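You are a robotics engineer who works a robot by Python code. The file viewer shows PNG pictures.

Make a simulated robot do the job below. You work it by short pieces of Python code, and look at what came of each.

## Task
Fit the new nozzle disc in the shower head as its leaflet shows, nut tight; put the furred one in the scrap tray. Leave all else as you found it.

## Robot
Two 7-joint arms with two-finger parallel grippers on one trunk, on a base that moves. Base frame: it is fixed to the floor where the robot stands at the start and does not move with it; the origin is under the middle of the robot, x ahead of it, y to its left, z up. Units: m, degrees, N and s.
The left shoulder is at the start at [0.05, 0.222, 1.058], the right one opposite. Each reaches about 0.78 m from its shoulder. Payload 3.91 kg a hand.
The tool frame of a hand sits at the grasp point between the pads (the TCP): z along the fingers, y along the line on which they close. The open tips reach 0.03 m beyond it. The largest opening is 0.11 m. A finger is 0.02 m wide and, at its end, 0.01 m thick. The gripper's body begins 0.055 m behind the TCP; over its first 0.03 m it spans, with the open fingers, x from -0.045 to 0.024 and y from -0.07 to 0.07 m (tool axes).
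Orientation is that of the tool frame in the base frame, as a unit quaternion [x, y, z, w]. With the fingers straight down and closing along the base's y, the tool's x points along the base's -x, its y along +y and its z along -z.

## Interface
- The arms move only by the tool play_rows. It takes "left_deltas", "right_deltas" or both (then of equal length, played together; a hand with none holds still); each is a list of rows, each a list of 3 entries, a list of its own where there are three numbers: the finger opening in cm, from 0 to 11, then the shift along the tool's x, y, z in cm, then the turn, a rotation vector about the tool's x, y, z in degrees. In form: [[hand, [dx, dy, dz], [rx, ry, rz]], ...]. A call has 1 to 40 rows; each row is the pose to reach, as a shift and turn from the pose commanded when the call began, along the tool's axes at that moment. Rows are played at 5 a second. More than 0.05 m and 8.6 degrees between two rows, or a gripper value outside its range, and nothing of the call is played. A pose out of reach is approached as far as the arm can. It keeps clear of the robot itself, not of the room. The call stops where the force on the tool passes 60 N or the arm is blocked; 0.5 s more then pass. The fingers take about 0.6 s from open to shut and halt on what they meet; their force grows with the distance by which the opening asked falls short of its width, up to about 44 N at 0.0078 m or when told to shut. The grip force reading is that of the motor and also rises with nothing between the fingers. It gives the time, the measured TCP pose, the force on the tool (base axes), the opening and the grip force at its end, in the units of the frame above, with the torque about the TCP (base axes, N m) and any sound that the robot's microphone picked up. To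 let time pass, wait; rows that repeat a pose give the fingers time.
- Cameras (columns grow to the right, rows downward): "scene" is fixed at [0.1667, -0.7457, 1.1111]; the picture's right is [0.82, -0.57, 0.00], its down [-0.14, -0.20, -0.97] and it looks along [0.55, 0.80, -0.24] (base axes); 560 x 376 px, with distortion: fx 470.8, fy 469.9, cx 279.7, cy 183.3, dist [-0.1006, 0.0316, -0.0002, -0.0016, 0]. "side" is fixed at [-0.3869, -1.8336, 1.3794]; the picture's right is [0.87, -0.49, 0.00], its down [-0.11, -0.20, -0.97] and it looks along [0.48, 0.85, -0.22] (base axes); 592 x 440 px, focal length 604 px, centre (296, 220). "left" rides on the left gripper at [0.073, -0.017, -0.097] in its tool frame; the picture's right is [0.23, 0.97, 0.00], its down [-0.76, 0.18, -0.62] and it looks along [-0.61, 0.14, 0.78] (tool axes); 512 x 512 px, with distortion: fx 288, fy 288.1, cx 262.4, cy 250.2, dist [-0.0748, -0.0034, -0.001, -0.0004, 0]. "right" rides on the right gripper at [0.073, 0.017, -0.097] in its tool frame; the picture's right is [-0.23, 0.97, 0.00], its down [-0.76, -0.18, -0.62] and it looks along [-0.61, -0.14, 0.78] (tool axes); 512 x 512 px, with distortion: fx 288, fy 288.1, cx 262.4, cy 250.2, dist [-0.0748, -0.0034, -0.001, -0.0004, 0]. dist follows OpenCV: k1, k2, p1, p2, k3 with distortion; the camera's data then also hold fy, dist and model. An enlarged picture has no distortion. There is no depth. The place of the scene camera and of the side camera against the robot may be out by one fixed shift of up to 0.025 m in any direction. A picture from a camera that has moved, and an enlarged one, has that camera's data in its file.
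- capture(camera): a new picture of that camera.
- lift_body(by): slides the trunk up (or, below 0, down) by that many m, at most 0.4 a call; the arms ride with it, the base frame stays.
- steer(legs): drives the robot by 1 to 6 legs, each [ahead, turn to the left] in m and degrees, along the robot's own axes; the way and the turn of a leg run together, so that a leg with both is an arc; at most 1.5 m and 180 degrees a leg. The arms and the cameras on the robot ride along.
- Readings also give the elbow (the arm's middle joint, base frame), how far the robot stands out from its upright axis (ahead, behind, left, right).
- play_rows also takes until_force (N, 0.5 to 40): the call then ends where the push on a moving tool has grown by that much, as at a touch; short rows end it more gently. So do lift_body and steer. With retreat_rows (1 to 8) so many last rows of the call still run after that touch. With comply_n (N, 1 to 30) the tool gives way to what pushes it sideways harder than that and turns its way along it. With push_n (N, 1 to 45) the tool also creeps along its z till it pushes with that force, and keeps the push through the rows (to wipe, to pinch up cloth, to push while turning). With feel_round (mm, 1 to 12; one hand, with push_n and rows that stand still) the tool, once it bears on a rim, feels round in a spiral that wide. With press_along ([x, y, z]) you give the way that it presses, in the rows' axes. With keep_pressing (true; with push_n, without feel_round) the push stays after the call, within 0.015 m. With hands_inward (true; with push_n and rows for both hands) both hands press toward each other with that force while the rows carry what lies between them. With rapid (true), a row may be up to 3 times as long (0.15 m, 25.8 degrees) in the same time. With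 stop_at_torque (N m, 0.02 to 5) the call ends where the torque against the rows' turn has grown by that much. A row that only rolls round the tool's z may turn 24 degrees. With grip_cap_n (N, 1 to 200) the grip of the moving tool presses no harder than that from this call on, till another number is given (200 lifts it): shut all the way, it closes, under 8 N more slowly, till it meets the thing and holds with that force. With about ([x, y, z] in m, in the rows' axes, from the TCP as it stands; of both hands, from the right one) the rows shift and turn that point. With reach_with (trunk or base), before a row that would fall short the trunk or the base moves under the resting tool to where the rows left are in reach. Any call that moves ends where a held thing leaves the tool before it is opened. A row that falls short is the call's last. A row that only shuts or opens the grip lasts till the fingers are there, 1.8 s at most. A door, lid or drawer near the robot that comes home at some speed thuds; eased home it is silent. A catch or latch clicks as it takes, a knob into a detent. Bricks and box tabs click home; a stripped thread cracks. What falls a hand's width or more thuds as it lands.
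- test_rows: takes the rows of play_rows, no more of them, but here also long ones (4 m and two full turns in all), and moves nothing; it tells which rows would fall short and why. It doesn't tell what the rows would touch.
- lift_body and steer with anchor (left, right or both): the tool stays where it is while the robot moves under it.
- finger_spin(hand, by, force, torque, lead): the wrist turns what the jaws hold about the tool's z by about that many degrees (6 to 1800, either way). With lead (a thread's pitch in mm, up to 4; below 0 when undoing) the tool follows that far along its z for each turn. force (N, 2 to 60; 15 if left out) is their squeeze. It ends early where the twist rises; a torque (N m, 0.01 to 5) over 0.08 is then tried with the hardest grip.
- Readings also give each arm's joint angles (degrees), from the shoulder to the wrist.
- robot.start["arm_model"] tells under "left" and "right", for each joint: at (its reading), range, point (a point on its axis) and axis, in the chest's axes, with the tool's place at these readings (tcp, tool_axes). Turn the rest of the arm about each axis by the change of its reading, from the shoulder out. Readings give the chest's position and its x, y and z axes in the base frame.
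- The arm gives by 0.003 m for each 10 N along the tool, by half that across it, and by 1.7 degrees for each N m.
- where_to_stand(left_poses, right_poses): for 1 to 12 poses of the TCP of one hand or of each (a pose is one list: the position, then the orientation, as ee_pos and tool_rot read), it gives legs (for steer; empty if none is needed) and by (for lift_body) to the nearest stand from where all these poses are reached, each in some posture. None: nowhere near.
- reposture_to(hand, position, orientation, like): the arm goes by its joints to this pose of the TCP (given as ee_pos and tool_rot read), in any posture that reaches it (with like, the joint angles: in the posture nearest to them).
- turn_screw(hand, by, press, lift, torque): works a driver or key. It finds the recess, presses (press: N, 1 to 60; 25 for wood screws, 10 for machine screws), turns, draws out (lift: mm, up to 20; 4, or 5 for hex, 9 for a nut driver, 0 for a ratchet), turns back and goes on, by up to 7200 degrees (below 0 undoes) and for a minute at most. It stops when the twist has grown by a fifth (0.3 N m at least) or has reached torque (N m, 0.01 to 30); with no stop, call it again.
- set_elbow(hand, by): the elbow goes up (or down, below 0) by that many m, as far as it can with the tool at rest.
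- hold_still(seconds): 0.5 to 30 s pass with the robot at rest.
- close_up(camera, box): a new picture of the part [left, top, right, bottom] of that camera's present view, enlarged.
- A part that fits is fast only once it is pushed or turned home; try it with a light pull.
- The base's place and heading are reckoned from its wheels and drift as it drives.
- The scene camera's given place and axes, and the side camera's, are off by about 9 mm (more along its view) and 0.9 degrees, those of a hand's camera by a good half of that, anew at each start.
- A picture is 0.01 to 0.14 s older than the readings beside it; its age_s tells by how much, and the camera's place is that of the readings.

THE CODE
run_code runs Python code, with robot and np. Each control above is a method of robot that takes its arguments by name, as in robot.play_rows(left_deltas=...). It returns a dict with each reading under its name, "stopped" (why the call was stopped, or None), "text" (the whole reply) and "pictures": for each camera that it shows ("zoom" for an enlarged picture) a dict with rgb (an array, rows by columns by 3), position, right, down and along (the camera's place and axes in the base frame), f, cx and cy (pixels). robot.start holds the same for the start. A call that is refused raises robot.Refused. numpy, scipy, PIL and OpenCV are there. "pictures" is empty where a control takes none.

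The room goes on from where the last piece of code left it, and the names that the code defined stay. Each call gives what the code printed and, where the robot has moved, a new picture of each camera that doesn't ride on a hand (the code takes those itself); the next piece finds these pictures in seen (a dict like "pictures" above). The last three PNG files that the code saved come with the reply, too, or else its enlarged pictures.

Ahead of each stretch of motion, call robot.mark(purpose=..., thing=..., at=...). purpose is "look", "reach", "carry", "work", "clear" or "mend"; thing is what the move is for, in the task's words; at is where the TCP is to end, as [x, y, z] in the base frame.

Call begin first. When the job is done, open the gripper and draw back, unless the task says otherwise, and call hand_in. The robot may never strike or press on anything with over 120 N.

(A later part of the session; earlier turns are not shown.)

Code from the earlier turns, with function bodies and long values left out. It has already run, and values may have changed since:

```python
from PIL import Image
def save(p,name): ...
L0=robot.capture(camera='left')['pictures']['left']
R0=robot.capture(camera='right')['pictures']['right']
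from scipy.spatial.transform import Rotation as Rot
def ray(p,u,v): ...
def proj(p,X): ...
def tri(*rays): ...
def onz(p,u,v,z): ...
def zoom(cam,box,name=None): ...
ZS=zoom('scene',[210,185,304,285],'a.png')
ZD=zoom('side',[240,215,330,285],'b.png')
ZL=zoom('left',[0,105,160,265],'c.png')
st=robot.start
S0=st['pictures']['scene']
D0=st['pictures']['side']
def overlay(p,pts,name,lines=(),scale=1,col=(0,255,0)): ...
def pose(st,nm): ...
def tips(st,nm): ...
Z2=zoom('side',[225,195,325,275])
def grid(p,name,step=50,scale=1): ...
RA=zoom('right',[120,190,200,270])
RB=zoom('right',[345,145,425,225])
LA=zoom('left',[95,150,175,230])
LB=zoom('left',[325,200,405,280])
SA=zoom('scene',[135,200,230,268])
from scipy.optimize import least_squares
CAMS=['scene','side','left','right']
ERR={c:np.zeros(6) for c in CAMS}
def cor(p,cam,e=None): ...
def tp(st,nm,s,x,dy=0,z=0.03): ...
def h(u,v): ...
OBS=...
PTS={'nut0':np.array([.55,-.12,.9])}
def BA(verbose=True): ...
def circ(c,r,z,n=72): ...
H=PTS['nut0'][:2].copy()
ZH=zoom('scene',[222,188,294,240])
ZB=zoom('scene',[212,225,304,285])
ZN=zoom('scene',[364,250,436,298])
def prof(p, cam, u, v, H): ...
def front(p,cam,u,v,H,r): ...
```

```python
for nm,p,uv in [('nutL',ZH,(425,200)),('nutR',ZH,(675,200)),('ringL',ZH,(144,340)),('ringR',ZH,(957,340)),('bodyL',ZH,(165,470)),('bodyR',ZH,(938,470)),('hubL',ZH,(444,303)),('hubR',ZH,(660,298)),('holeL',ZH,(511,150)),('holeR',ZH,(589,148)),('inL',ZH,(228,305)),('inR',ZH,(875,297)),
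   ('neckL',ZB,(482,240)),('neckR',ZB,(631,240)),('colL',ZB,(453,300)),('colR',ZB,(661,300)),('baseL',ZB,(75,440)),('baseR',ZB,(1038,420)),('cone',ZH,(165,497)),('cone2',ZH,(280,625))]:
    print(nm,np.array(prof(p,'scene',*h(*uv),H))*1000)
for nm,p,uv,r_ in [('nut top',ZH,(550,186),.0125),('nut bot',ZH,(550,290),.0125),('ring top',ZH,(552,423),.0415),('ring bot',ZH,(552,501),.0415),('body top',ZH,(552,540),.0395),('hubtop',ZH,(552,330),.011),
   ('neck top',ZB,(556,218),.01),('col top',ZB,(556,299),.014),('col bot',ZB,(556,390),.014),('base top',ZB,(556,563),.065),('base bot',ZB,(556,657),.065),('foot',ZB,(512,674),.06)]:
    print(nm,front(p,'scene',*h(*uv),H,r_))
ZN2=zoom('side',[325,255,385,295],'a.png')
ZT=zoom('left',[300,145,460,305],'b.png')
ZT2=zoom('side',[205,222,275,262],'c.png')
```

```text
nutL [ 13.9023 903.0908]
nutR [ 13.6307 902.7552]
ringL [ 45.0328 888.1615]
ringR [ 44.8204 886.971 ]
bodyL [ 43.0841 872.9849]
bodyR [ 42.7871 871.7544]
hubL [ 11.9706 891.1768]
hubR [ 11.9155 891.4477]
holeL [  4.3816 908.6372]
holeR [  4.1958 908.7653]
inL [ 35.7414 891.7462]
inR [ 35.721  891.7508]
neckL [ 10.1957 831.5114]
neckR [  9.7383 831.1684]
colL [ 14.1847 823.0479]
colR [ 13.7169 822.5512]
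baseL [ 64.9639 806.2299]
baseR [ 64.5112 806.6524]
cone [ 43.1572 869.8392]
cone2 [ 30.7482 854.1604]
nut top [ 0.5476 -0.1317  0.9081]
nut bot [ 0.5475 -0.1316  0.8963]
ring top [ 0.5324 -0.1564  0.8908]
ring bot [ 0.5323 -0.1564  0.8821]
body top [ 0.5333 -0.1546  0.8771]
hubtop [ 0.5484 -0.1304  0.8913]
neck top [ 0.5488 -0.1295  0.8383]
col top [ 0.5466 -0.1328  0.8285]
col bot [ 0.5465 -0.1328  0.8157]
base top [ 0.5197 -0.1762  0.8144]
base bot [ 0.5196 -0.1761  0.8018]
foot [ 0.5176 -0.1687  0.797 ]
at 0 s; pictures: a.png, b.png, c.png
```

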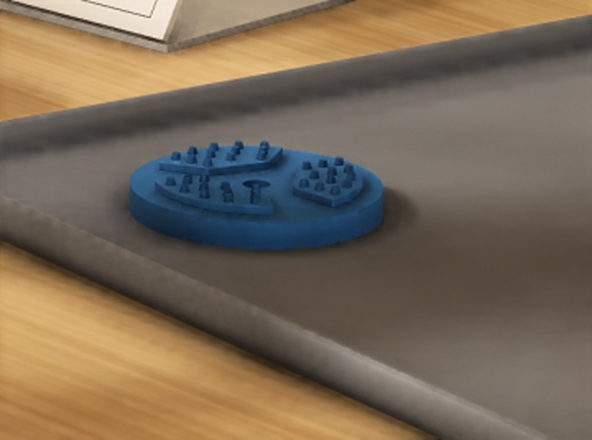

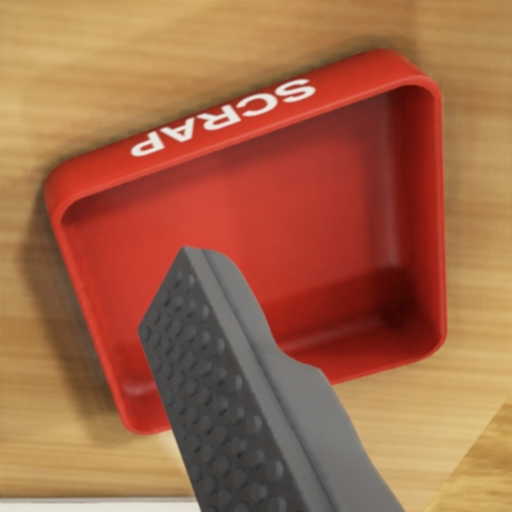

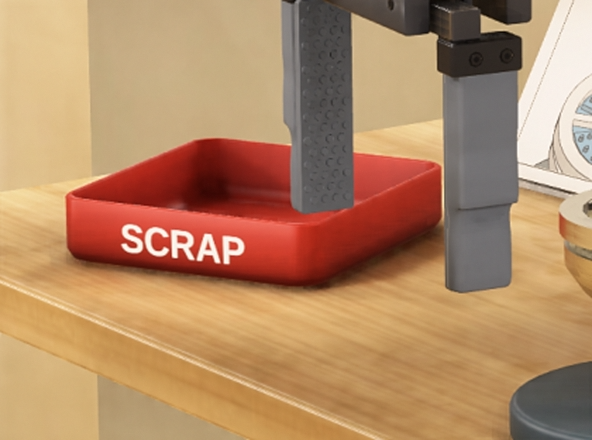

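```python
def fitcirc(obs,x0,fixz=None):
    # obs: (cam,p,u,v); horizontal circle
    def f(x):
        z=x[3] if fixz is None else fixz
        return [ (np.linalg.norm(onz(cor(p,c),u,v,z)[:2]-x[:2])-x[2]) for c,p,u,v in obs]
    s=least_squares(f,x0 if fixz is None else x0[:3],x_scale=.001); return s.x,np.round(s.fun*1000,2)
print(tri(ray(cor(ZN,'scene'),*h(550,339)),ray(cor(ZN2,'side'),256,185)))
o=[('scene',ZN,*h(*uv)) for uv in[(131,305),(170,238),(260,193),(600,181),(700,201),(930,320),(978,400),(900,484),(800,513),(650,525),(500,513),(350,480),(220,421),(150,357)]]
for z in(.808,.81,.812,.814): print(z,fitcirc(o,[.6,-.35,.04,z],z))
o2=[('side',ZN2,*uv) for uv in[(129,184),(140,168),(384,190),(350,211),(300,219),(250,220),(200,215),(150,201),(300,151)]]
for z in(.808,.81,.812,.814): print(z,fitcirc(o2,[.6,-.35,.04,z],z))
ob=[('scene',ZN,*h(*uv)) for uv in[(150,440),(250,521),(400,576),(550,606),(680,614),(800,602),(920,556)]]
for z in(.80,.802,.804): print(z,fitcirc(ob,[.6,-.35,.04,z],z))
for uv in[(48,205),(440,80),(446,350),(128,440)]: print(onz(cor(ZT,'left'),*uv,.83))
for uv in[(60,193),(205,136),(450,163),(310,224)]: print(onz(cor(ZT2,'side'),*uv,.83))
print(tri(ray(cor(ZT,'left'),305,92),ray(cor(ZT2,'side'),131,238)))
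```

```text
(array([ 0.7036, -0.2918,  0.8073]), [0.00044262922254799256, 0.00044262922254756636])
0.808 (array([ 0.7032, -0.292 ,  0.0413]), array([-0.22, -0.35,  0.16,  0.44,  0.41, -1.09,  0.24,  0.23, -0.  ,
       -0.05, -0.01,  0.38,  0.11, -0.24]))
0.81 (array([ 0.6998, -0.2948,  0.0411]), array([-0.22, -0.34,  0.16,  0.44,  0.41, -1.09,  0.24,  0.23, -0.  ,
       -0.05, -0.01,  0.38,  0.11, -0.24]))
0.812 (array([ 0.6963, -0.2977,  0.0408]), array([-0.22, -0.34,  0.16,  0.43,  0.41, -1.08,  0.23,  0.23, -0.  ,
       -0.05, -0.01,  0.38,  0.11, -0.23]))
0.814 (array([ 0.6929, -0.3006,  0.0405]), array([-0.22, -0.34,  0.16,  0.43,  0.4 , -1.07,  0.23,  0.23, -0.  ,
       -0.05, -0.01,  0.38,  0.11, -0.23]))
0.808 (array([-147.7951, -151.7936,  212.1276]), array([  2.9 ,  21.37,  16.67,  -8.69, -21.09, -26.06, -24.72, -13.78,
        53.4 ]))
0.81 (array([-387.3004, -396.159 ,  554.2867]), array([  2.89,  21.29,  16.61,  -8.66, -21.02, -25.97, -24.63, -13.73,
        53.21]))
0.812 (array([ 0.6952, -0.3037,  0.0405]), array([ 0.8 , -0.17,  0.71,  0.28, -0.35, -0.42, -0.33,  0.11, -0.63]))
0.814 (array([ 0.6914, -0.309 ,  0.0404]), array([ 0.8 , -0.17,  0.7 ,  0.28, -0.35, -0.42, -0.33,  0.11, -0.62]))
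0.8 (array([-811.2743, -571.7268,  992.864 ]), array([12.73, -1.71, -8.32, -9.52, -6.8 , -0.2 , 13.82]))
0.802 (array([-308.337 , -217.7779,  377.8592]), array([12.65, -1.7 , -8.26, -9.46, -6.76, -0.2 , 13.73]))
0.804 (array([-411.2907, -290.2282,  503.7461]), array([12.57, -1.69, -8.21, -9.4 , -6.71, -0.2 , 13.64]))
[0.5201 0.1476 0.83  ]
[0.4483 0.2526 0.83  ]
[0.5455 0.3239 0.83  ]
[0.6226 0.2217 0.83  ]
[0.4468 0.2552 0.83  ]
[0.547  0.3241 0.83  ]
[0.6222 0.218  0.83  ]
[0.5198 0.1477 0.83  ]
(array([0.4667, 0.2226, 0.8139]), [7.015380249045777e-05, 7.015380249053398e-05])
at 0 s; pictures: none, as the robot has not moved
```

```python
q=[0,1,0,0]
print(robot.where_to_stand(left_poses=[[.554,-.121,.91]+q,[.554,-.121,.98]+q,[.534,.236,.835]+q],right_poses=[[.554,-.121,.93]+q,[.554,-.121,.99]+q,[.70,-.294,.832]+q,[.70,-.294,.92]+q])['text'])
print(robot.where_to_stand(right_poses=[[.554,-.121,.93]+q,[.554,-.121,.99]+q,[.70,-.294,.832]+q,[.70,-.294,.92]+q])['text'])
ZK=zoom('side',[40,290,300,440]); grid(ZK,'a.png',scale=2)
grid(D0,'b.png',scale=2); grid(S0,'c.png',scale=2)
```

```text
legs: [[0.0, -45.0], [0.2121, 0.0], [0.0, 60.0]]
by: 0.0
legs: [[0.15, 0.0], [0.0, 15.0]]
by: 0.0
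at 0 s; pictures: scene, side, a.png, b.png, c.png
```

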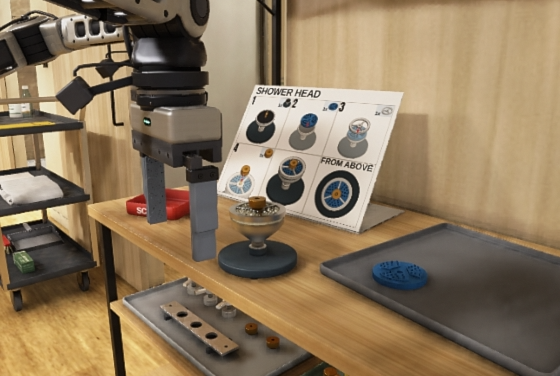

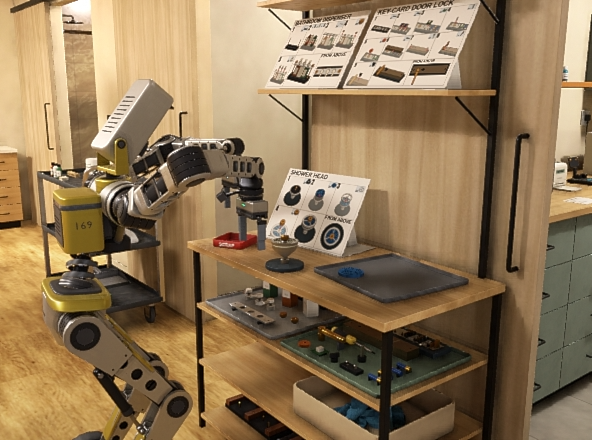

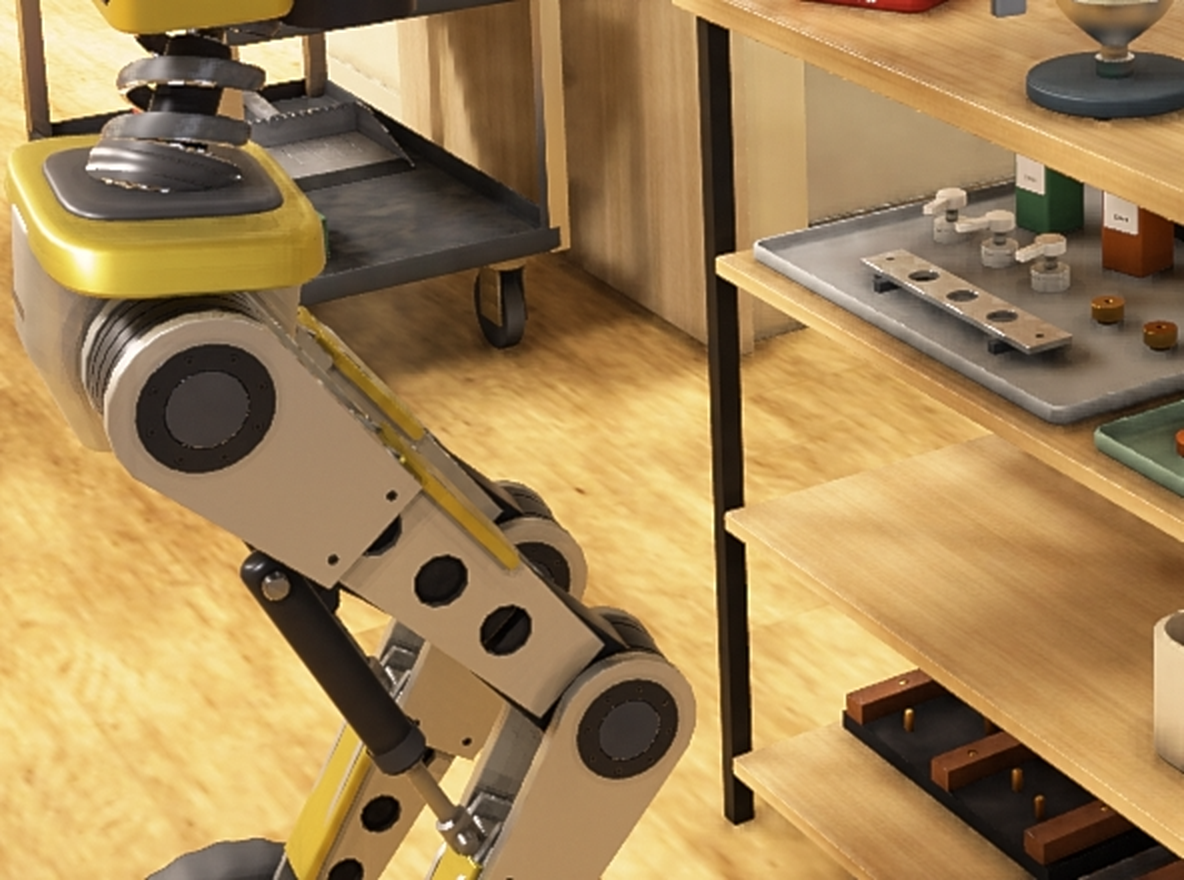

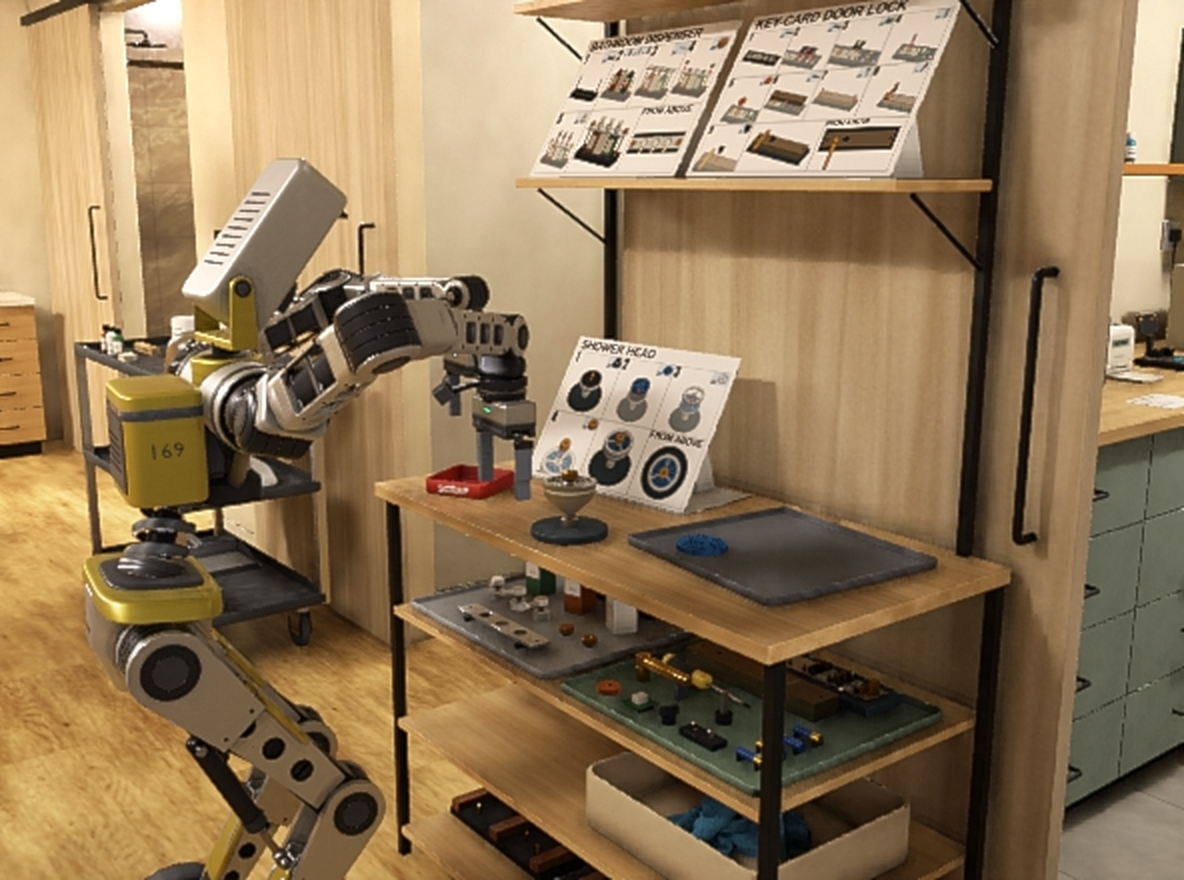

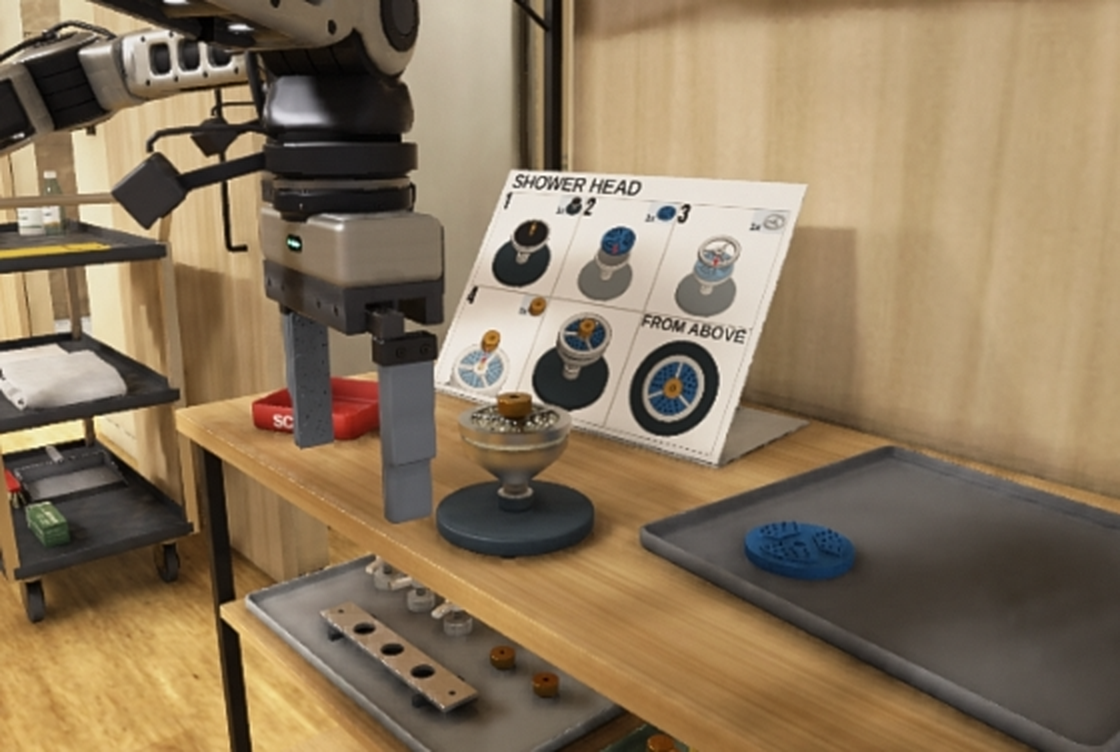

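```python
cD=cor(D0,'side');cS=cor(S0,'scene');cL=cor(L0,'left');cR=cor(R0,'right')
zb=.799
for nm,uv in [('bench FL',(375,484)),('bench FR',(768,651)),('bench BR',(1011,568)),('tray FL',(628,537)),('tray FR',(765,597)),('tray BR',(940,560)),('tray BL',(782,507)),('leaf BR',(684,514))]:
    print(nm,onz(cD,*h(*uv),zb if 'tray' not in nm else .812))
for nm,uv in [('bench FL',(177,411)),('edge',(450,596)),('edge2',(670,745)),('leaf BR',(718,468)),('tray FL',(638,528)),('trayBL',(893,445)),('tray edge',(1000,722))]:
    print('S',nm,onz(cS,*h(*uv),zb if 'tray' not in nm else .812))
for uv in[(30,160),(500,172),(1000,258),(310,610),(730,606)]: print('L',onz(cL,*h(*uv),zb))
for uv in[(360,537),(700,430),(1000,338)]: print('R',onz(cR,*h(*uv),zb))
print('leaf TL',tri(ray(cS,*h(511,170)),ray(cD,*h(579,337))),'TR',tri(ray(cS,*h(807,184)),ray(cD,*h(742,358))))
def ony(p,u,v,y):
    o,d=ray(p,u,v); return o+d*(y-o[1])/d[1]
cK=cor(ZK,'side')
for y in(-.2,-.17,-.14,-.11): print(y,'hip',ony(cK,*h(206,408),y),'knee',ony(cK,*h(628,730),y),'front',ony(cK,*h(694,715),y))
for y in(.05,.08,.11,.14): print(y,'kneeL',ony(cK,*h(535,572),y),ony(cK,*h(586,575),y))
```

```text
bench FL [0.3909 0.377  0.799 ]
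bench FR [ 0.5265 -0.6914  0.799 ]
bench BR [ 1.0519 -0.6125  0.799 ]
tray FL [ 0.6097 -0.2153  0.812 ]
tray FR [ 0.6244 -0.5577  0.812 ]
tray BR [ 0.9574 -0.5583  0.812 ]
tray BL [ 0.9408 -0.1959  0.812 ]
leaf BR [ 0.7914 -0.108   0.799 ]
S bench FL [0.3951 0.3722 0.799 ]
S edge [ 0.4514 -0.1991  0.799 ]
S edge2 [ 0.4694 -0.4127  0.799 ]
S leaf BR [ 0.7857 -0.1153  0.799 ]
S tray FL [ 0.6147 -0.2043  0.812 ]
S trayBL [ 0.9514 -0.1933  0.812 ]
S tray edge [ 0.6132 -0.5154  0.812 ]
L [ 0.4658 -0.1691  0.799 ]
L [0.429  0.0559 0.799 ]
L [0.3991 0.3151 0.799 ]
L [ 0.7627 -0.0282  0.799 ]
L [0.68  0.292 0.799]
R [ 0.4917 -0.4604  0.799 ]
R [ 0.4598 -0.2392  0.799 ]
R [ 0.4373 -0.0745  0.799 ]
leaf TL (array([0.8169, 0.3154, 1.0657]), [0.0019046576333847, 0.0019046576333847092]) TR (array([ 0.9385, -0.0712,  1.0629]), [0.00017144863542173784, 0.0001714486354213717])
-0.2 hip [-0.1104 -0.2     0.7243] knee [ 0.139  -0.2     0.4426] front [ 0.185  -0.2     0.4407]
-0.17 hip [-0.1056 -0.17    0.7122] knee [ 0.1485 -0.17    0.4253] front [ 0.1953 -0.17    0.4234]
-0.14 hip [-0.1007 -0.14    0.7001] knee [ 0.1579 -0.14    0.408 ] front [ 0.2056 -0.14    0.406 ]
-0.11 hip [-0.0959 -0.11    0.688 ] knee [ 0.1674 -0.11    0.3907] front [ 0.2159 -0.11    0.3887]
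0.05 kneeL [0.1527 0.05   0.4456] [0.1912 0.05   0.4336]
0.08 kneeL [0.1611 0.08   0.4307] [0.2002 0.08   0.4185]
0.11 kneeL [0.1695 0.11   0.4157] [0.2093 0.11   0.4034]
0.14 kneeL [0.1779 0.14   0.4008] [0.2183 0.14   0.3882]
at 0 s; pictures: none, as the robot has not moved
```

```python
def Rdown(yaw): return Rot.from_euler('z',yaw,degrees=True)*Rot.from_quat([0,1,0,0])
def rowto(P0,R0,P,R,g):
    d=R0.inv().apply(np.array(P)-P0)*100; rv=np.degrees((R0.inv()*R).as_rotvec())
    return [float(g),[float(a) for a in d],[float(a) for a in rv]]
AM=st['arm_model']
def FK(nm,q):
    m=AM[nm]; T=np.eye(4); pts=[]
    for i in range(7):
        a=np.array(m['axis'][i]);a/=np.linalg.norm(a);p=np.array(m['point'][i])
        pts.append(T[:3,:3]@p+T[:3,3])
        Ri=Rot.from_rotvec(a*np.radians(q[i]-m['at'][i])).as_matrix();Ti=np.eye(4);Ti[:3,:3]=Ri;Ti[:3,3]=p-Ri@p
        T=T@Ti
    return T[:3,:3]@np.array(m['tcp'])+T[:3,3],T[:3,:3]@np.array(m['tool_axes']).T,np.array(pts)
def IK(nm,P,R,q0,chest,w=2e-5):
    rg=np.array(AM[nm]['range']);q0=np.array(q0,float)
    def f(q):
        p,r,_=FK(nm,q); return np.concatenate([(p+chest-P),.2*(Rot.from_matrix(r)*R.inv()).as_rotvec(),w*(q-q0)])
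    s=least_squares(f,np.clip(q0,rg[:,0]+1,rg[:,1]-1),bounds=(rg[:,0],rg[:,1]))
    return s.x,np.linalg.norm(s.fun[:6]),FK(nm,s.x)[2][3]+chest
ch=np.array([.13,0,1.058])
for nm,P,yaws in[('left',[.554,-.121,.915],(0,-30,-60,30)),('left',[.534,.236,.835],(0,-10,)),('right',[.554,-.121,.925],(0,30,60,90,-20)),('right',[.70,-.294,.832],(0,30,60,-20))]:
    for y in yaws:
        q,e,el=IK(nm,np.array(P),Rdown(y),st[nm+'_joint angles'],ch)
        P0=np.array(st[nm+'_ee_pos']);R0_=Rot.from_quat(st[nm+'_tool_rot'])
        t=robot.test_rows(**{nm+'_deltas':[rowto(P0,R0_,np.array(P)-[.13,0,0],Rdown(y),8)]})['text']
        print(nm,P,y,np.round(q),round(e,4),el,'|',t)
```

```text
left [0.554, -0.121, 0.915] 0 [ 105.  -10. -100.   67.  -72.   84. -105.] 0.0 [0.4614 0.1515 1.1273] | every row is in reach
left [0.554, -0.121, 0.915] -30 [ 103.  -10.  -98.   67.  -74.   86. -135.] 0.0 [0.463  0.1525 1.1216] | every row is in reach
left [0.554, -0.121, 0.915] -60 [ 102.  -10.  -97.   67.  -75.   87. -164.] 0.0 [0.4642 0.1531 1.1169] | every row is in reach
left [0.554, -0.121, 0.915] 30 [ 106.  -10. -102.   67.  -69.   83.  -76.] 0.0 [0.4592 0.1501 1.1344] | every row is in reach
left [0.534, 0.236, 0.835] 0 [ 102.   56. -111.  113.  -88.   77. -124.] 0.0 [0.3604 0.4579 1.088 ] | every row is in reach
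left [0.534, 0.236, 0.835] -10 [ 102.   56. -111.  113.  -88.   77. -134.] 0.0 [0.3604 0.4579 1.0878] | every row is in reach
right [0.554, -0.121, 0.925] 0 [ -63.  147.   67.  104.  -70.   78. -115.] 0.0 [ 0.4155 -0.3689  1.1675] | every row is in reach
right [0.554, -0.121, 0.925] 30 [ -63.  147.   67.  104.  -70.   78. -145.] 0.0 [ 0.4155 -0.3688  1.1677] | every row is in reach
right [0.554, -0.121, 0.925] 60 [ -66.  146.   71.  105.  -73.   80. -172.] 0.0061 [ 0.4181 -0.3723  1.1569] | right hand would fall short: row 1 (row 1: joint 1, 2, 7 at its end (1 is at the shoulder); short by 0.005 m and 2.0 degrees; another posture of the arm reaches the last pose; with reach_with the robot looks for a place from which the rows are in reach)
right [0.554, -0.121, 0.925] 90 [ -66.  147.   72.  119.  -87.   79. -172.] 0.0762 [ 0.42   -0.3683  1.1582] | right hand would fall short: row 1 (row 1: joint 1, 7 at its end (1 is at the shoulder); short by 0.084 m and 36.0 degrees; another posture of the arm reaches the last pose; with reach_with the robot looks for a place from which the rows are in reach)
right [0.554, -0.121, 0.925] -20 [-63. 147.  67. 104. -70.  78. -95.] 0.0 [ 0.4155 -0.3688  1.1677] | every row is in reach
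right [0.7, -0.294, 0.832] 0 [ -66.  147.   37.   71.  -55.   59. -160.] 0.0213 [ 0.4205 -0.3742  1.1476] | right hand would fall short: row 1 (row 1: joint 1, 2 at its end (1 is at the shoulder); short by 0.029 m and 0.0 degrees; another posture of the arm reaches the last pose; with reach_with the robot looks for a place from which the rows are in reach)
right [0.7, -0.294, 0.832] 30 [ -66.  147.   40.   78.  -68.   58. -172.] 0.0419 [ 0.4205 -0.3738  1.1483] | right hand would fall short: row 1 (row 1: joint 1, 7 at its end (1 is at the shoulder); short by 0.069 m and 8.0 degrees; another posture of the arm reaches the last pose; with reach_with the robot looks for a place from which the rows are in reach)
right [0.7, -0.294, 0.832] 60 [ -62.  147.   35.   93.  -90.   47. -172.] 0.0933 [ 0.4138 -0.3759  1.1616] | right hand would fall short: row 1 (row 1: joint 1, 7 at its end (1 is at the shoulder); short by 0.135 m and 30.0 degrees; another posture of the arm reaches the last pose; with reach_with the robot looks for a place from which the rows are in reach)
right [0.7, -0.294, 0.832] -20 [ -66.  147.   37.   71.  -55.   59. -140.] 0.0213 [ 0.4205 -0.3742  1.1476] | right hand would fall short: row 1 (row 1: joint 1, 2 at its end (1 is at the shoulder); short by 0.029 m and 2.0 degrees; another posture of the arm reaches the last pose; with reach_with the robot looks for a place from which the rows are in reach)
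at 0 s; pictures: scene, side
```

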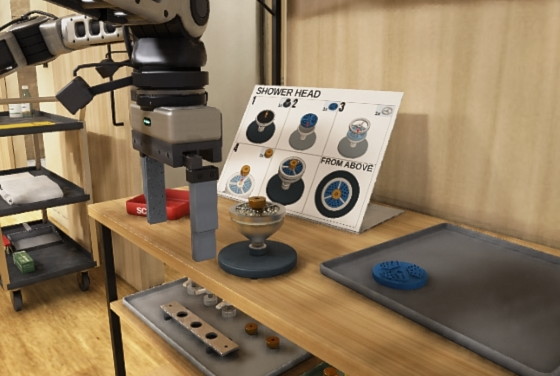

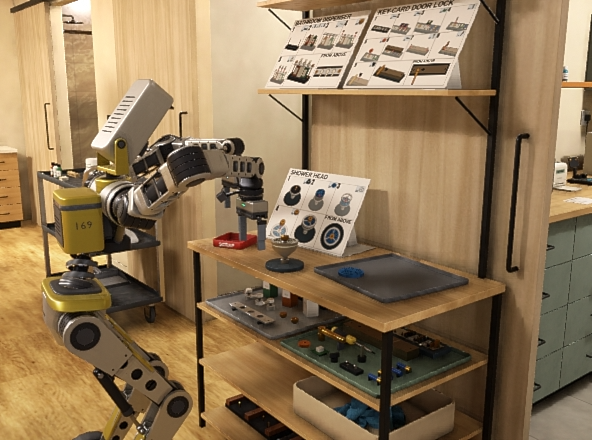

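```python
ch=np.array([.14,0,1.058])
rng=np.random.default_rng(0)
rg=np.array(AM['right']['range'])
sol=[]
for i in range(40):
    q0=rng.uniform(rg[:,0],rg[:,1])
    q,e,el=IK('right',np.array([.554,-.121,.99]),Rdown(0),q0,ch,w=1e-6)
    if e<1e-3: sol.append((np.round(q),el))
for q,el in sorted(sol,key=lambda a:a[0][0]): print(q,el)
```

```text
[ -61.  146.   76.  103.  -66.   88. -115.] [ 0.4159 -0.3745  1.1796]
[-55. 147.  70. 103. 118. -84.  63.] [ 0.4075 -0.369   1.1998]
[-55. 147.  69. 103. 118. -84.  63.] [ 0.4071 -0.3687  1.2008]
[-55. 147.  69. 103. 118. -84.  63.] [ 0.4073 -0.3689  1.2003]
[  88.   32.  -64.  103.   94. -114.   72.] [ 0.4529 -0.3631  1.0595]
[  88.   31.  -64.  103.   94. -115.   72.] [ 0.4535 -0.3621  1.057 ]
[  88.   31.  -64.  103.   94. -115.   72.] [ 0.4535 -0.3621  1.057 ]
[  88.   31.  -64.  103.   94. -115.   72.] [ 0.4535 -0.3621  1.057 ]
[  88.   31.  -64.  103.   94. -115.   72.] [ 0.4535 -0.3621  1.057 ]
[  91.   33.  -68.  103.  -84.  112. -109.] [ 0.45   -0.3678  1.072 ]
[  94.   34.  -72.  103.  -82.  109. -109.] [ 0.4469 -0.3715  1.0843]
[ 101.   35.  -81.  103.  103. -103.   70.] [ 0.4396 -0.3769  1.1107]
[109.  36. -91. 103. 108. -97.  68.] [ 0.4299 -0.3788  1.1412]
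[ 112.   35.  -95.  103.  -71.   94. -113.] [ 0.4261 -0.3783  1.1522]
[ 114.   35.  -97.  103.  -69.   92. -113.] [ 0.423  -0.3776  1.1609]
[ 121.   34. -106.  103.  -65.   87. -116.] [ 0.4133 -0.373   1.186 ]
at 0 s; pictures: none, as the robot has not moved
```

```python
qa=np.array(st['right_joint angles'],float)
qb,e,el=IK('right',np.array([.554,-.121,.99]),Rdown(0),[112,35,-95,103,-71,94,-113],ch)
for t in np.linspace(0,1,11):
    p,r,pts=FK('right',qa+t*(qb-qa)); print(round(t,1),p+ch,r[:,2],pts[3]+ch)
for P in([.70,-.294,.832],[.554,-.121,.92],[.55,-.3,.83]):
    for y in(-60,-30,0,30,50): print(P,y,[np.round(a,3) for a in IK('right',np.array(P),Rdown(y),qb,ch)])
```

```text
0.0 [ 0.4843 -0.3129  0.9781] [-0.0003  0.0015 -1.    ] [ 0.2484 -0.4757  1.2041]
0.1 [ 0.4801 -0.3457  0.978 ] [ 0.045   0.1096 -0.993 ] [ 0.2142 -0.4974  1.1706]
0.2 [ 0.479  -0.3591  0.9677] [ 0.0784  0.2343 -0.969 ] [ 0.1975 -0.512   1.1283]
0.3 [ 0.485  -0.3529  0.9533] [ 0.0908  0.3583 -0.9292] [ 0.2001 -0.5192  1.0843]
0.4 [ 0.4978 -0.3289  0.9416] [ 0.0741  0.4626 -0.8835] [ 0.2211 -0.5187  1.0463]
0.5 [ 0.5139 -0.2916  0.9369] [ 0.0287  0.5291 -0.8481] [ 0.2567 -0.5106  1.0209]
0.6 [ 0.5285 -0.2469  0.9402] [-0.0335  0.5429 -0.8392] [ 0.301  -0.4954  1.0127]
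0.7 [ 0.5385 -0.2015  0.9494] [-0.0898  0.4947 -0.8644] [ 0.3469 -0.4736  1.0238]
0.8 [ 0.544  -0.162   0.9613] [-0.1138  0.3829 -0.9168] [ 0.3869 -0.4462  1.0535]
0.9 [ 0.5478 -0.134   0.9742] [-0.0854  0.2134 -0.9732] [ 0.4148 -0.4141  1.0983]
1.0 [ 0.554 -0.121  0.99 ] [ 0. -0. -1.] [ 0.4259 -0.3783  1.1528]
[0.7, -0.294, 0.832] -60 [array([  94.526,   38.802, -106.273,   64.681,  -80.933,   79.439,
        -95.473]), np.float64(0.0), array([ 0.434, -0.394,  1.072])]
[0.7, -0.294, 0.832] -30 [array([  93.981,   38.923, -105.22 ,   64.679,  -81.649,   79.888,
       -125.406]), np.float64(0.0), array([ 0.433, -0.394,  1.07 ])]
[0.7, -0.294, 0.832] 0 [array([  93.516,   39.017, -104.323,   64.672,  -82.254,   80.27 ,
       -155.355]), np.float64(0.0), array([ 0.433, -0.395,  1.068])]
[0.7, -0.294, 0.832] 30 [array([  92.786,   42.165, -101.979,   74.539,  -89.995,   79.288,
       -172.   ]), np.float64(0.029), array([ 0.424, -0.408,  1.065])]
[0.7, -0.294, 0.832] 50 [array([ 107.614,   40.542, -126.203,   87.769,  -90.011,   63.622,
       -172.   ]), np.float64(0.072), array([ 0.419, -0.403,  1.118])]
[0.554, -0.121, 0.92] -60 [array([ 109.176,   35.783, -103.512,  106.814,  -75.706,   83.71 ,
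        -51.609]), np.float64(0.0), array([ 0.43 , -0.38 ,  1.137])]
[0.554, -0.121, 0.92] -30 [array([ 107.246,   36.129, -101.14 ,  106.815,  -76.917,   85.312,
        -81.219]), np.float64(0.0), array([ 0.432, -0.382,  1.129])]
[0.554, -0.121, 0.92] 0 [array([ 105.625,   36.365,  -99.153,  106.813,  -77.913,   86.649,
       -110.924]), np.float64(0.0), array([ 0.433, -0.383,  1.123])]
[0.554, -0.121, 0.92] 30 [array([ 104.234,   36.528,  -97.451,  106.808,  -78.755,   87.79 ,
       -140.691]), np.float64(0.0), array([ 0.434, -0.383,  1.117])]
[0.554, -0.121, 0.92] 50 [array([ 103.409,   36.607,  -96.443,  106.804,  -79.249,   88.465,
       -160.561]), np.float64(0.0), array([ 0.434, -0.384,  1.114])]
[0.55, -0.3, 0.83] -60 [array([  98.866,   64.711, -108.193,  109.637,  -89.825,   79.164,
        -75.703]), np.float64(0.0), array([ 0.334, -0.483,  1.074])]
[0.55, -0.3, 0.83] -30 [array([  98.849,   64.715, -108.172,  109.635,  -89.831,   79.172,
       -105.706]), np.float64(0.0), array([ 0.334, -0.483,  1.074])]
[0.55, -0.3, 0.83] 0 [array([  98.832,   64.717, -108.152,  109.63 ,  -89.837,   79.18 ,
       -135.709]), np.float64(0.0), array([ 0.334, -0.483,  1.074])]
[0.55, -0.3, 0.83] 30 [array([  98.819,   64.716, -108.135,  109.624,  -89.84 ,   79.186,
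       -165.711]), np.float64(0.0), array([ 0.334, -0.483,  1.074])]
[0.55, -0.3, 0.83] 50 [array([ 119.315,   57.645, -134.788,  115.505,  -90.03 ,   67.197,
       -172.   ]), np.float64(0.03), array([ 0.346, -0.466,  1.13 ])]
at 0 s; pictures: none, as the robot has not moved
```

```python
Pp=np.array([.40,-.155,1.01])
qb,e,el=IK('right',Pp,Rdown(-45),[112,35,-95,103,-71,94,-68],np.array([0,0,1.058]))
print(qb,e)
robot.mark(purpose='reach',thing='nut',at=[.554,-.121,.926])
r=robot.reposture_to(hand='right',position=Pp.tolist(),orientation=Rdown(-45).as_quat().tolist(),like=[float(a) for a in qb])
print(r['text'])
```

```text
[114.8533  41.8016 -93.4603 106.2308 -68.4815  97.3747 -69.7425] 9.638405944422281e-07
time_s: 4.7
left_ee_pos: [0.4596, 0.0708, 0.9991]
left_tool_rot: [0.001, 1.0, 0.0, 0.0]
left_ft_force: [-0.3, -0.3, 0.5]
left_moment: [-0.03, 0.01, 0.05]
left_grip_width: 0.11
left_grasp_force: 0.1
left_joint angles: [112.8, 22.4, -97.4, 85.8, -69.1, 93.1, -117.3]
left_elbow: [0.3116, 0.318, 1.1675]
right_ee_pos: [0.4008, -0.1556, 1.0098]
right_tool_rot: [0.382, 0.924, 0.0, 0.0]
right_ft_force: [-0.4, 1.2, 0.2]
right_moment: [-0.01, 0.0, 0.0]
right_grip_width: 0.1101
right_grasp_force: 0.1
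right_joint angles: [112.3, 41.9, -90.6, 106.1, -69.8, 98.9, -69.2]
right_elbow: [0.2651, -0.4045, 1.1476]
trunk travel left (down, up): [-0.3, 0.182]
robot x, y, heading: [-0.0017, -0.0015, -0.0]
stands out: [0.506, 0.293, 0.381, 0.465]
chest position: [0.0006, 0.0002, 1.0584]
chest axes: [[1.0, 0.0, 0.0001], [0.0, 1.0, 0.0], [-0.0001, 0.0, 1.0]]
at 5 s; pictures: scene, side
```

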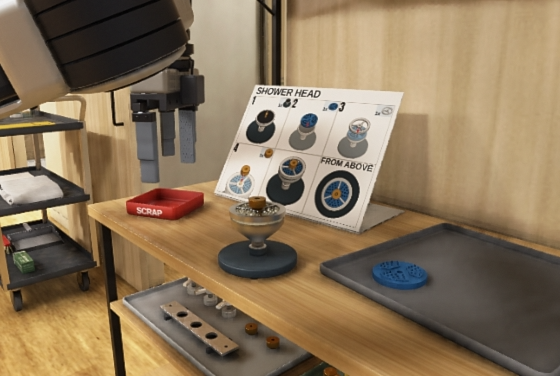

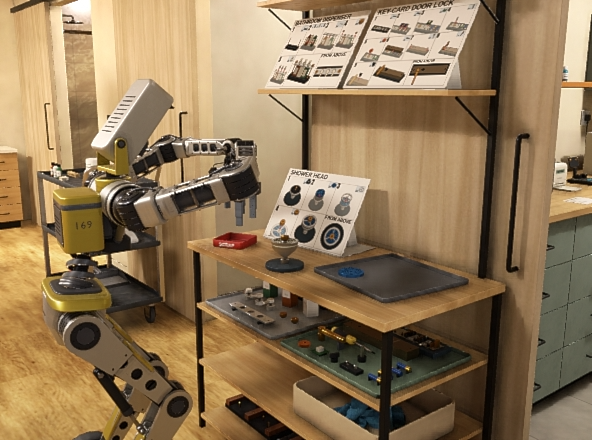

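```python
st1=r
R1=robot.capture(camera='right')['pictures']['right']
r=robot.steer(legs=[[0.14,0]],anchor='left'); print(r['text']); st2=r
R2=robot.capture(camera='right')['pictures']['right']; L2=robot.capture(camera='left')['pictures']['left']
save(R1,'a.png'); overlay(cor(R2,'right'),[PTS['nut0']],'b.png',scale=2); overlay(cor(L2,'left'),[PTS['nut0']],'c.png',scale=2)
```

```text
time_s: 8.2
left_ee_pos: [0.4599, 0.0708, 0.999]
left_tool_rot: [0.001, 1.0, 0.0, 0.0]
left_ft_force: [-0.1, 0.0, 0.4]
left_moment: [-0.02, 0.0, 0.0]
left_grip_width: 0.11
left_grasp_force: 0.0
left_joint angles: [118.1, 30.8, -92.7, 118.2, -63.2, 89.1, -93.4]
left_elbow: [0.4266, 0.3568, 1.1846]
right_ee_pos: [0.5395, -0.1555, 1.0092]
right_tool_rot: [0.382, 0.924, 0.0, -0.001]
right_ft_force: [-0.3, -0.4, 0.6]
right_moment: [-0.01, -0.02, -0.02]
right_grip_width: 0.1101
right_grasp_force: 0.1
right_joint angles: [112.3, 42.0, -90.5, 106.3, -69.7, 98.9, -69.2]
right_elbow: [0.4038, -0.4031, 1.1516]
trunk travel left (down, up): [-0.301, 0.181]
robot x, y, heading: [0.1404, 0.0018, -0.3]
stands out: [0.457, 0.293, 0.414, 0.466]
chest position: [0.1393, -0.001, 1.0597]
chest axes: [[1.0, 0.0005, 0.0002], [-0.0005, 1.0, 0.0], [-0.0002, 0.0, 1.0]]
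at 8 s; pictures: scene, side, a.png, b.png, c.png
```

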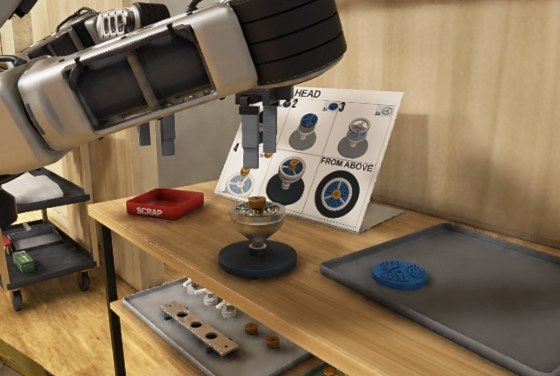

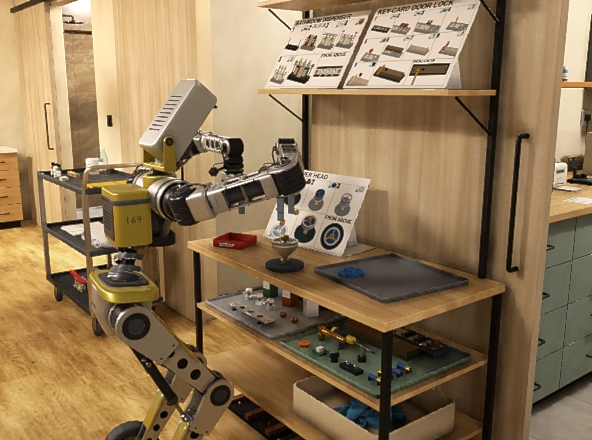

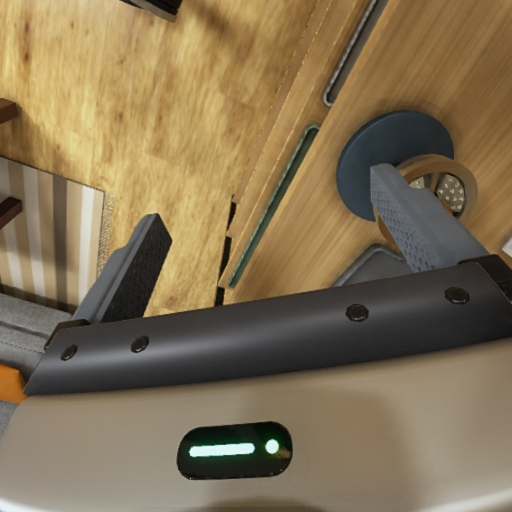

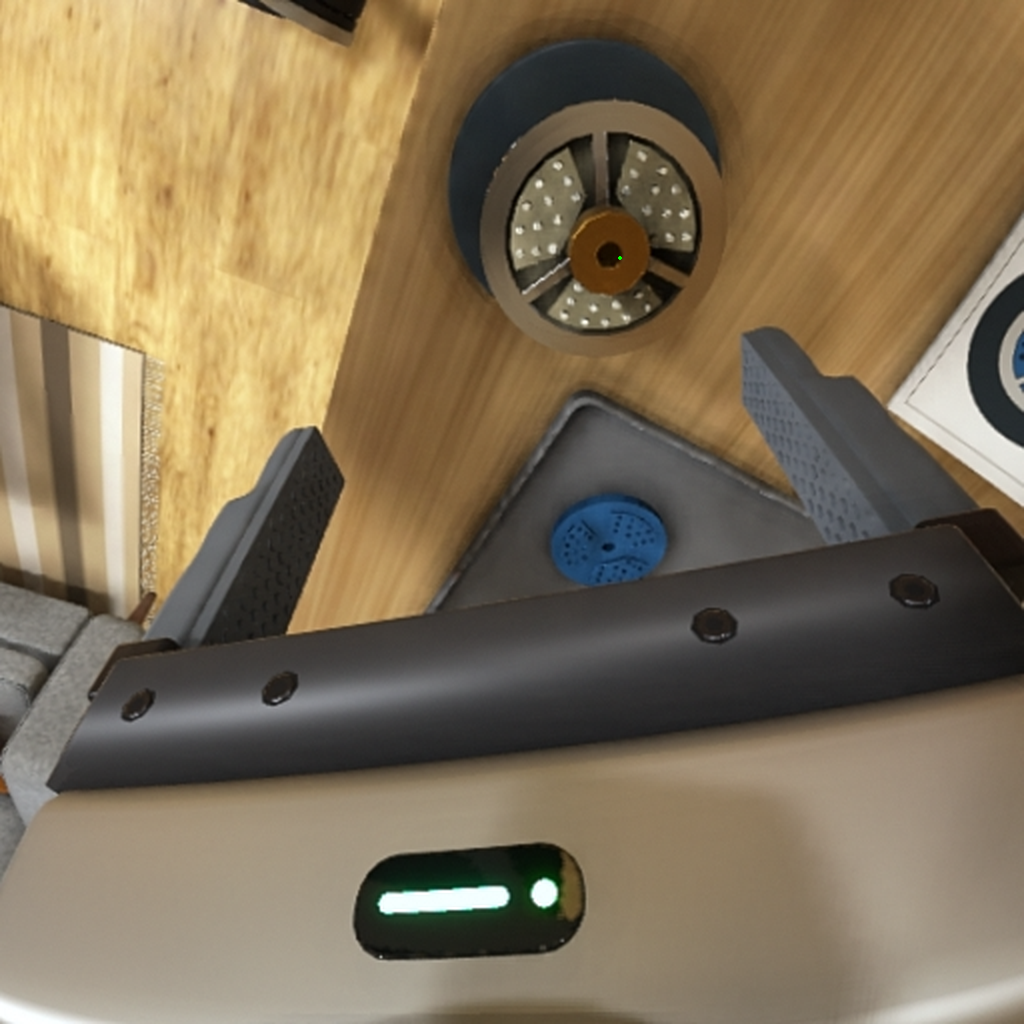

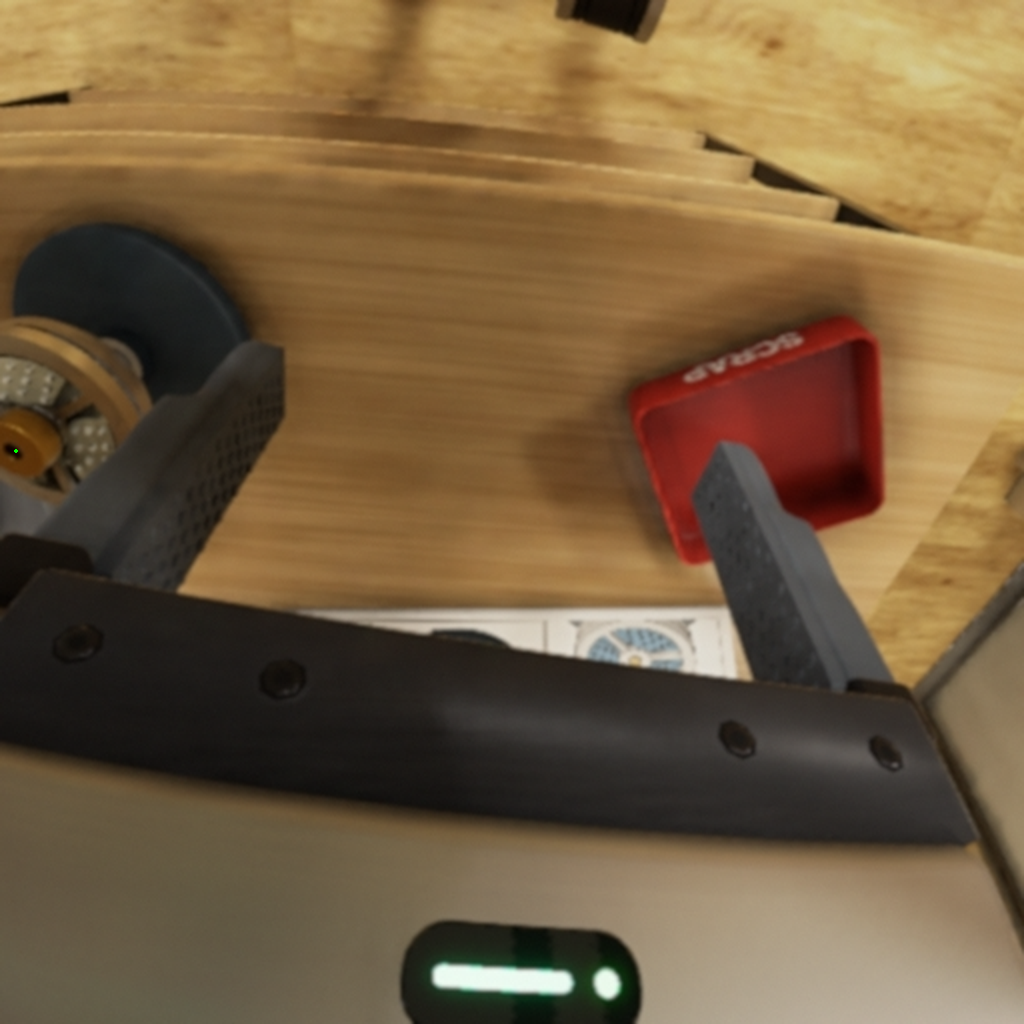

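```python
R2a=zoom('right',[230,40,375,185]); grid(R2a,'a.png',scale=2)
R2b=zoom('right',[265,232,345,312]); grid(R2b,'b.png',scale=2)
S2=zoom('scene',[215,120,305,215]); 
overlay(cor(S2,'scene'),tips(st2,'right'),'c.png',scale=2)
print(proj(cor(S2,'scene'),tips(st2,'right'))*2+.5)
```

```text
[[550.959  374.177 ]
 [537.5935 386.432 ]
 [438.1905 369.1887]
 [423.1973 381.2995]
 [675.4156 260.0612]
 [684.9981 251.2748]
 [577.9247 256.3176]
 [588.6926 247.6198]]
at 8 s; pictures: a.png, b.png, c.png
```

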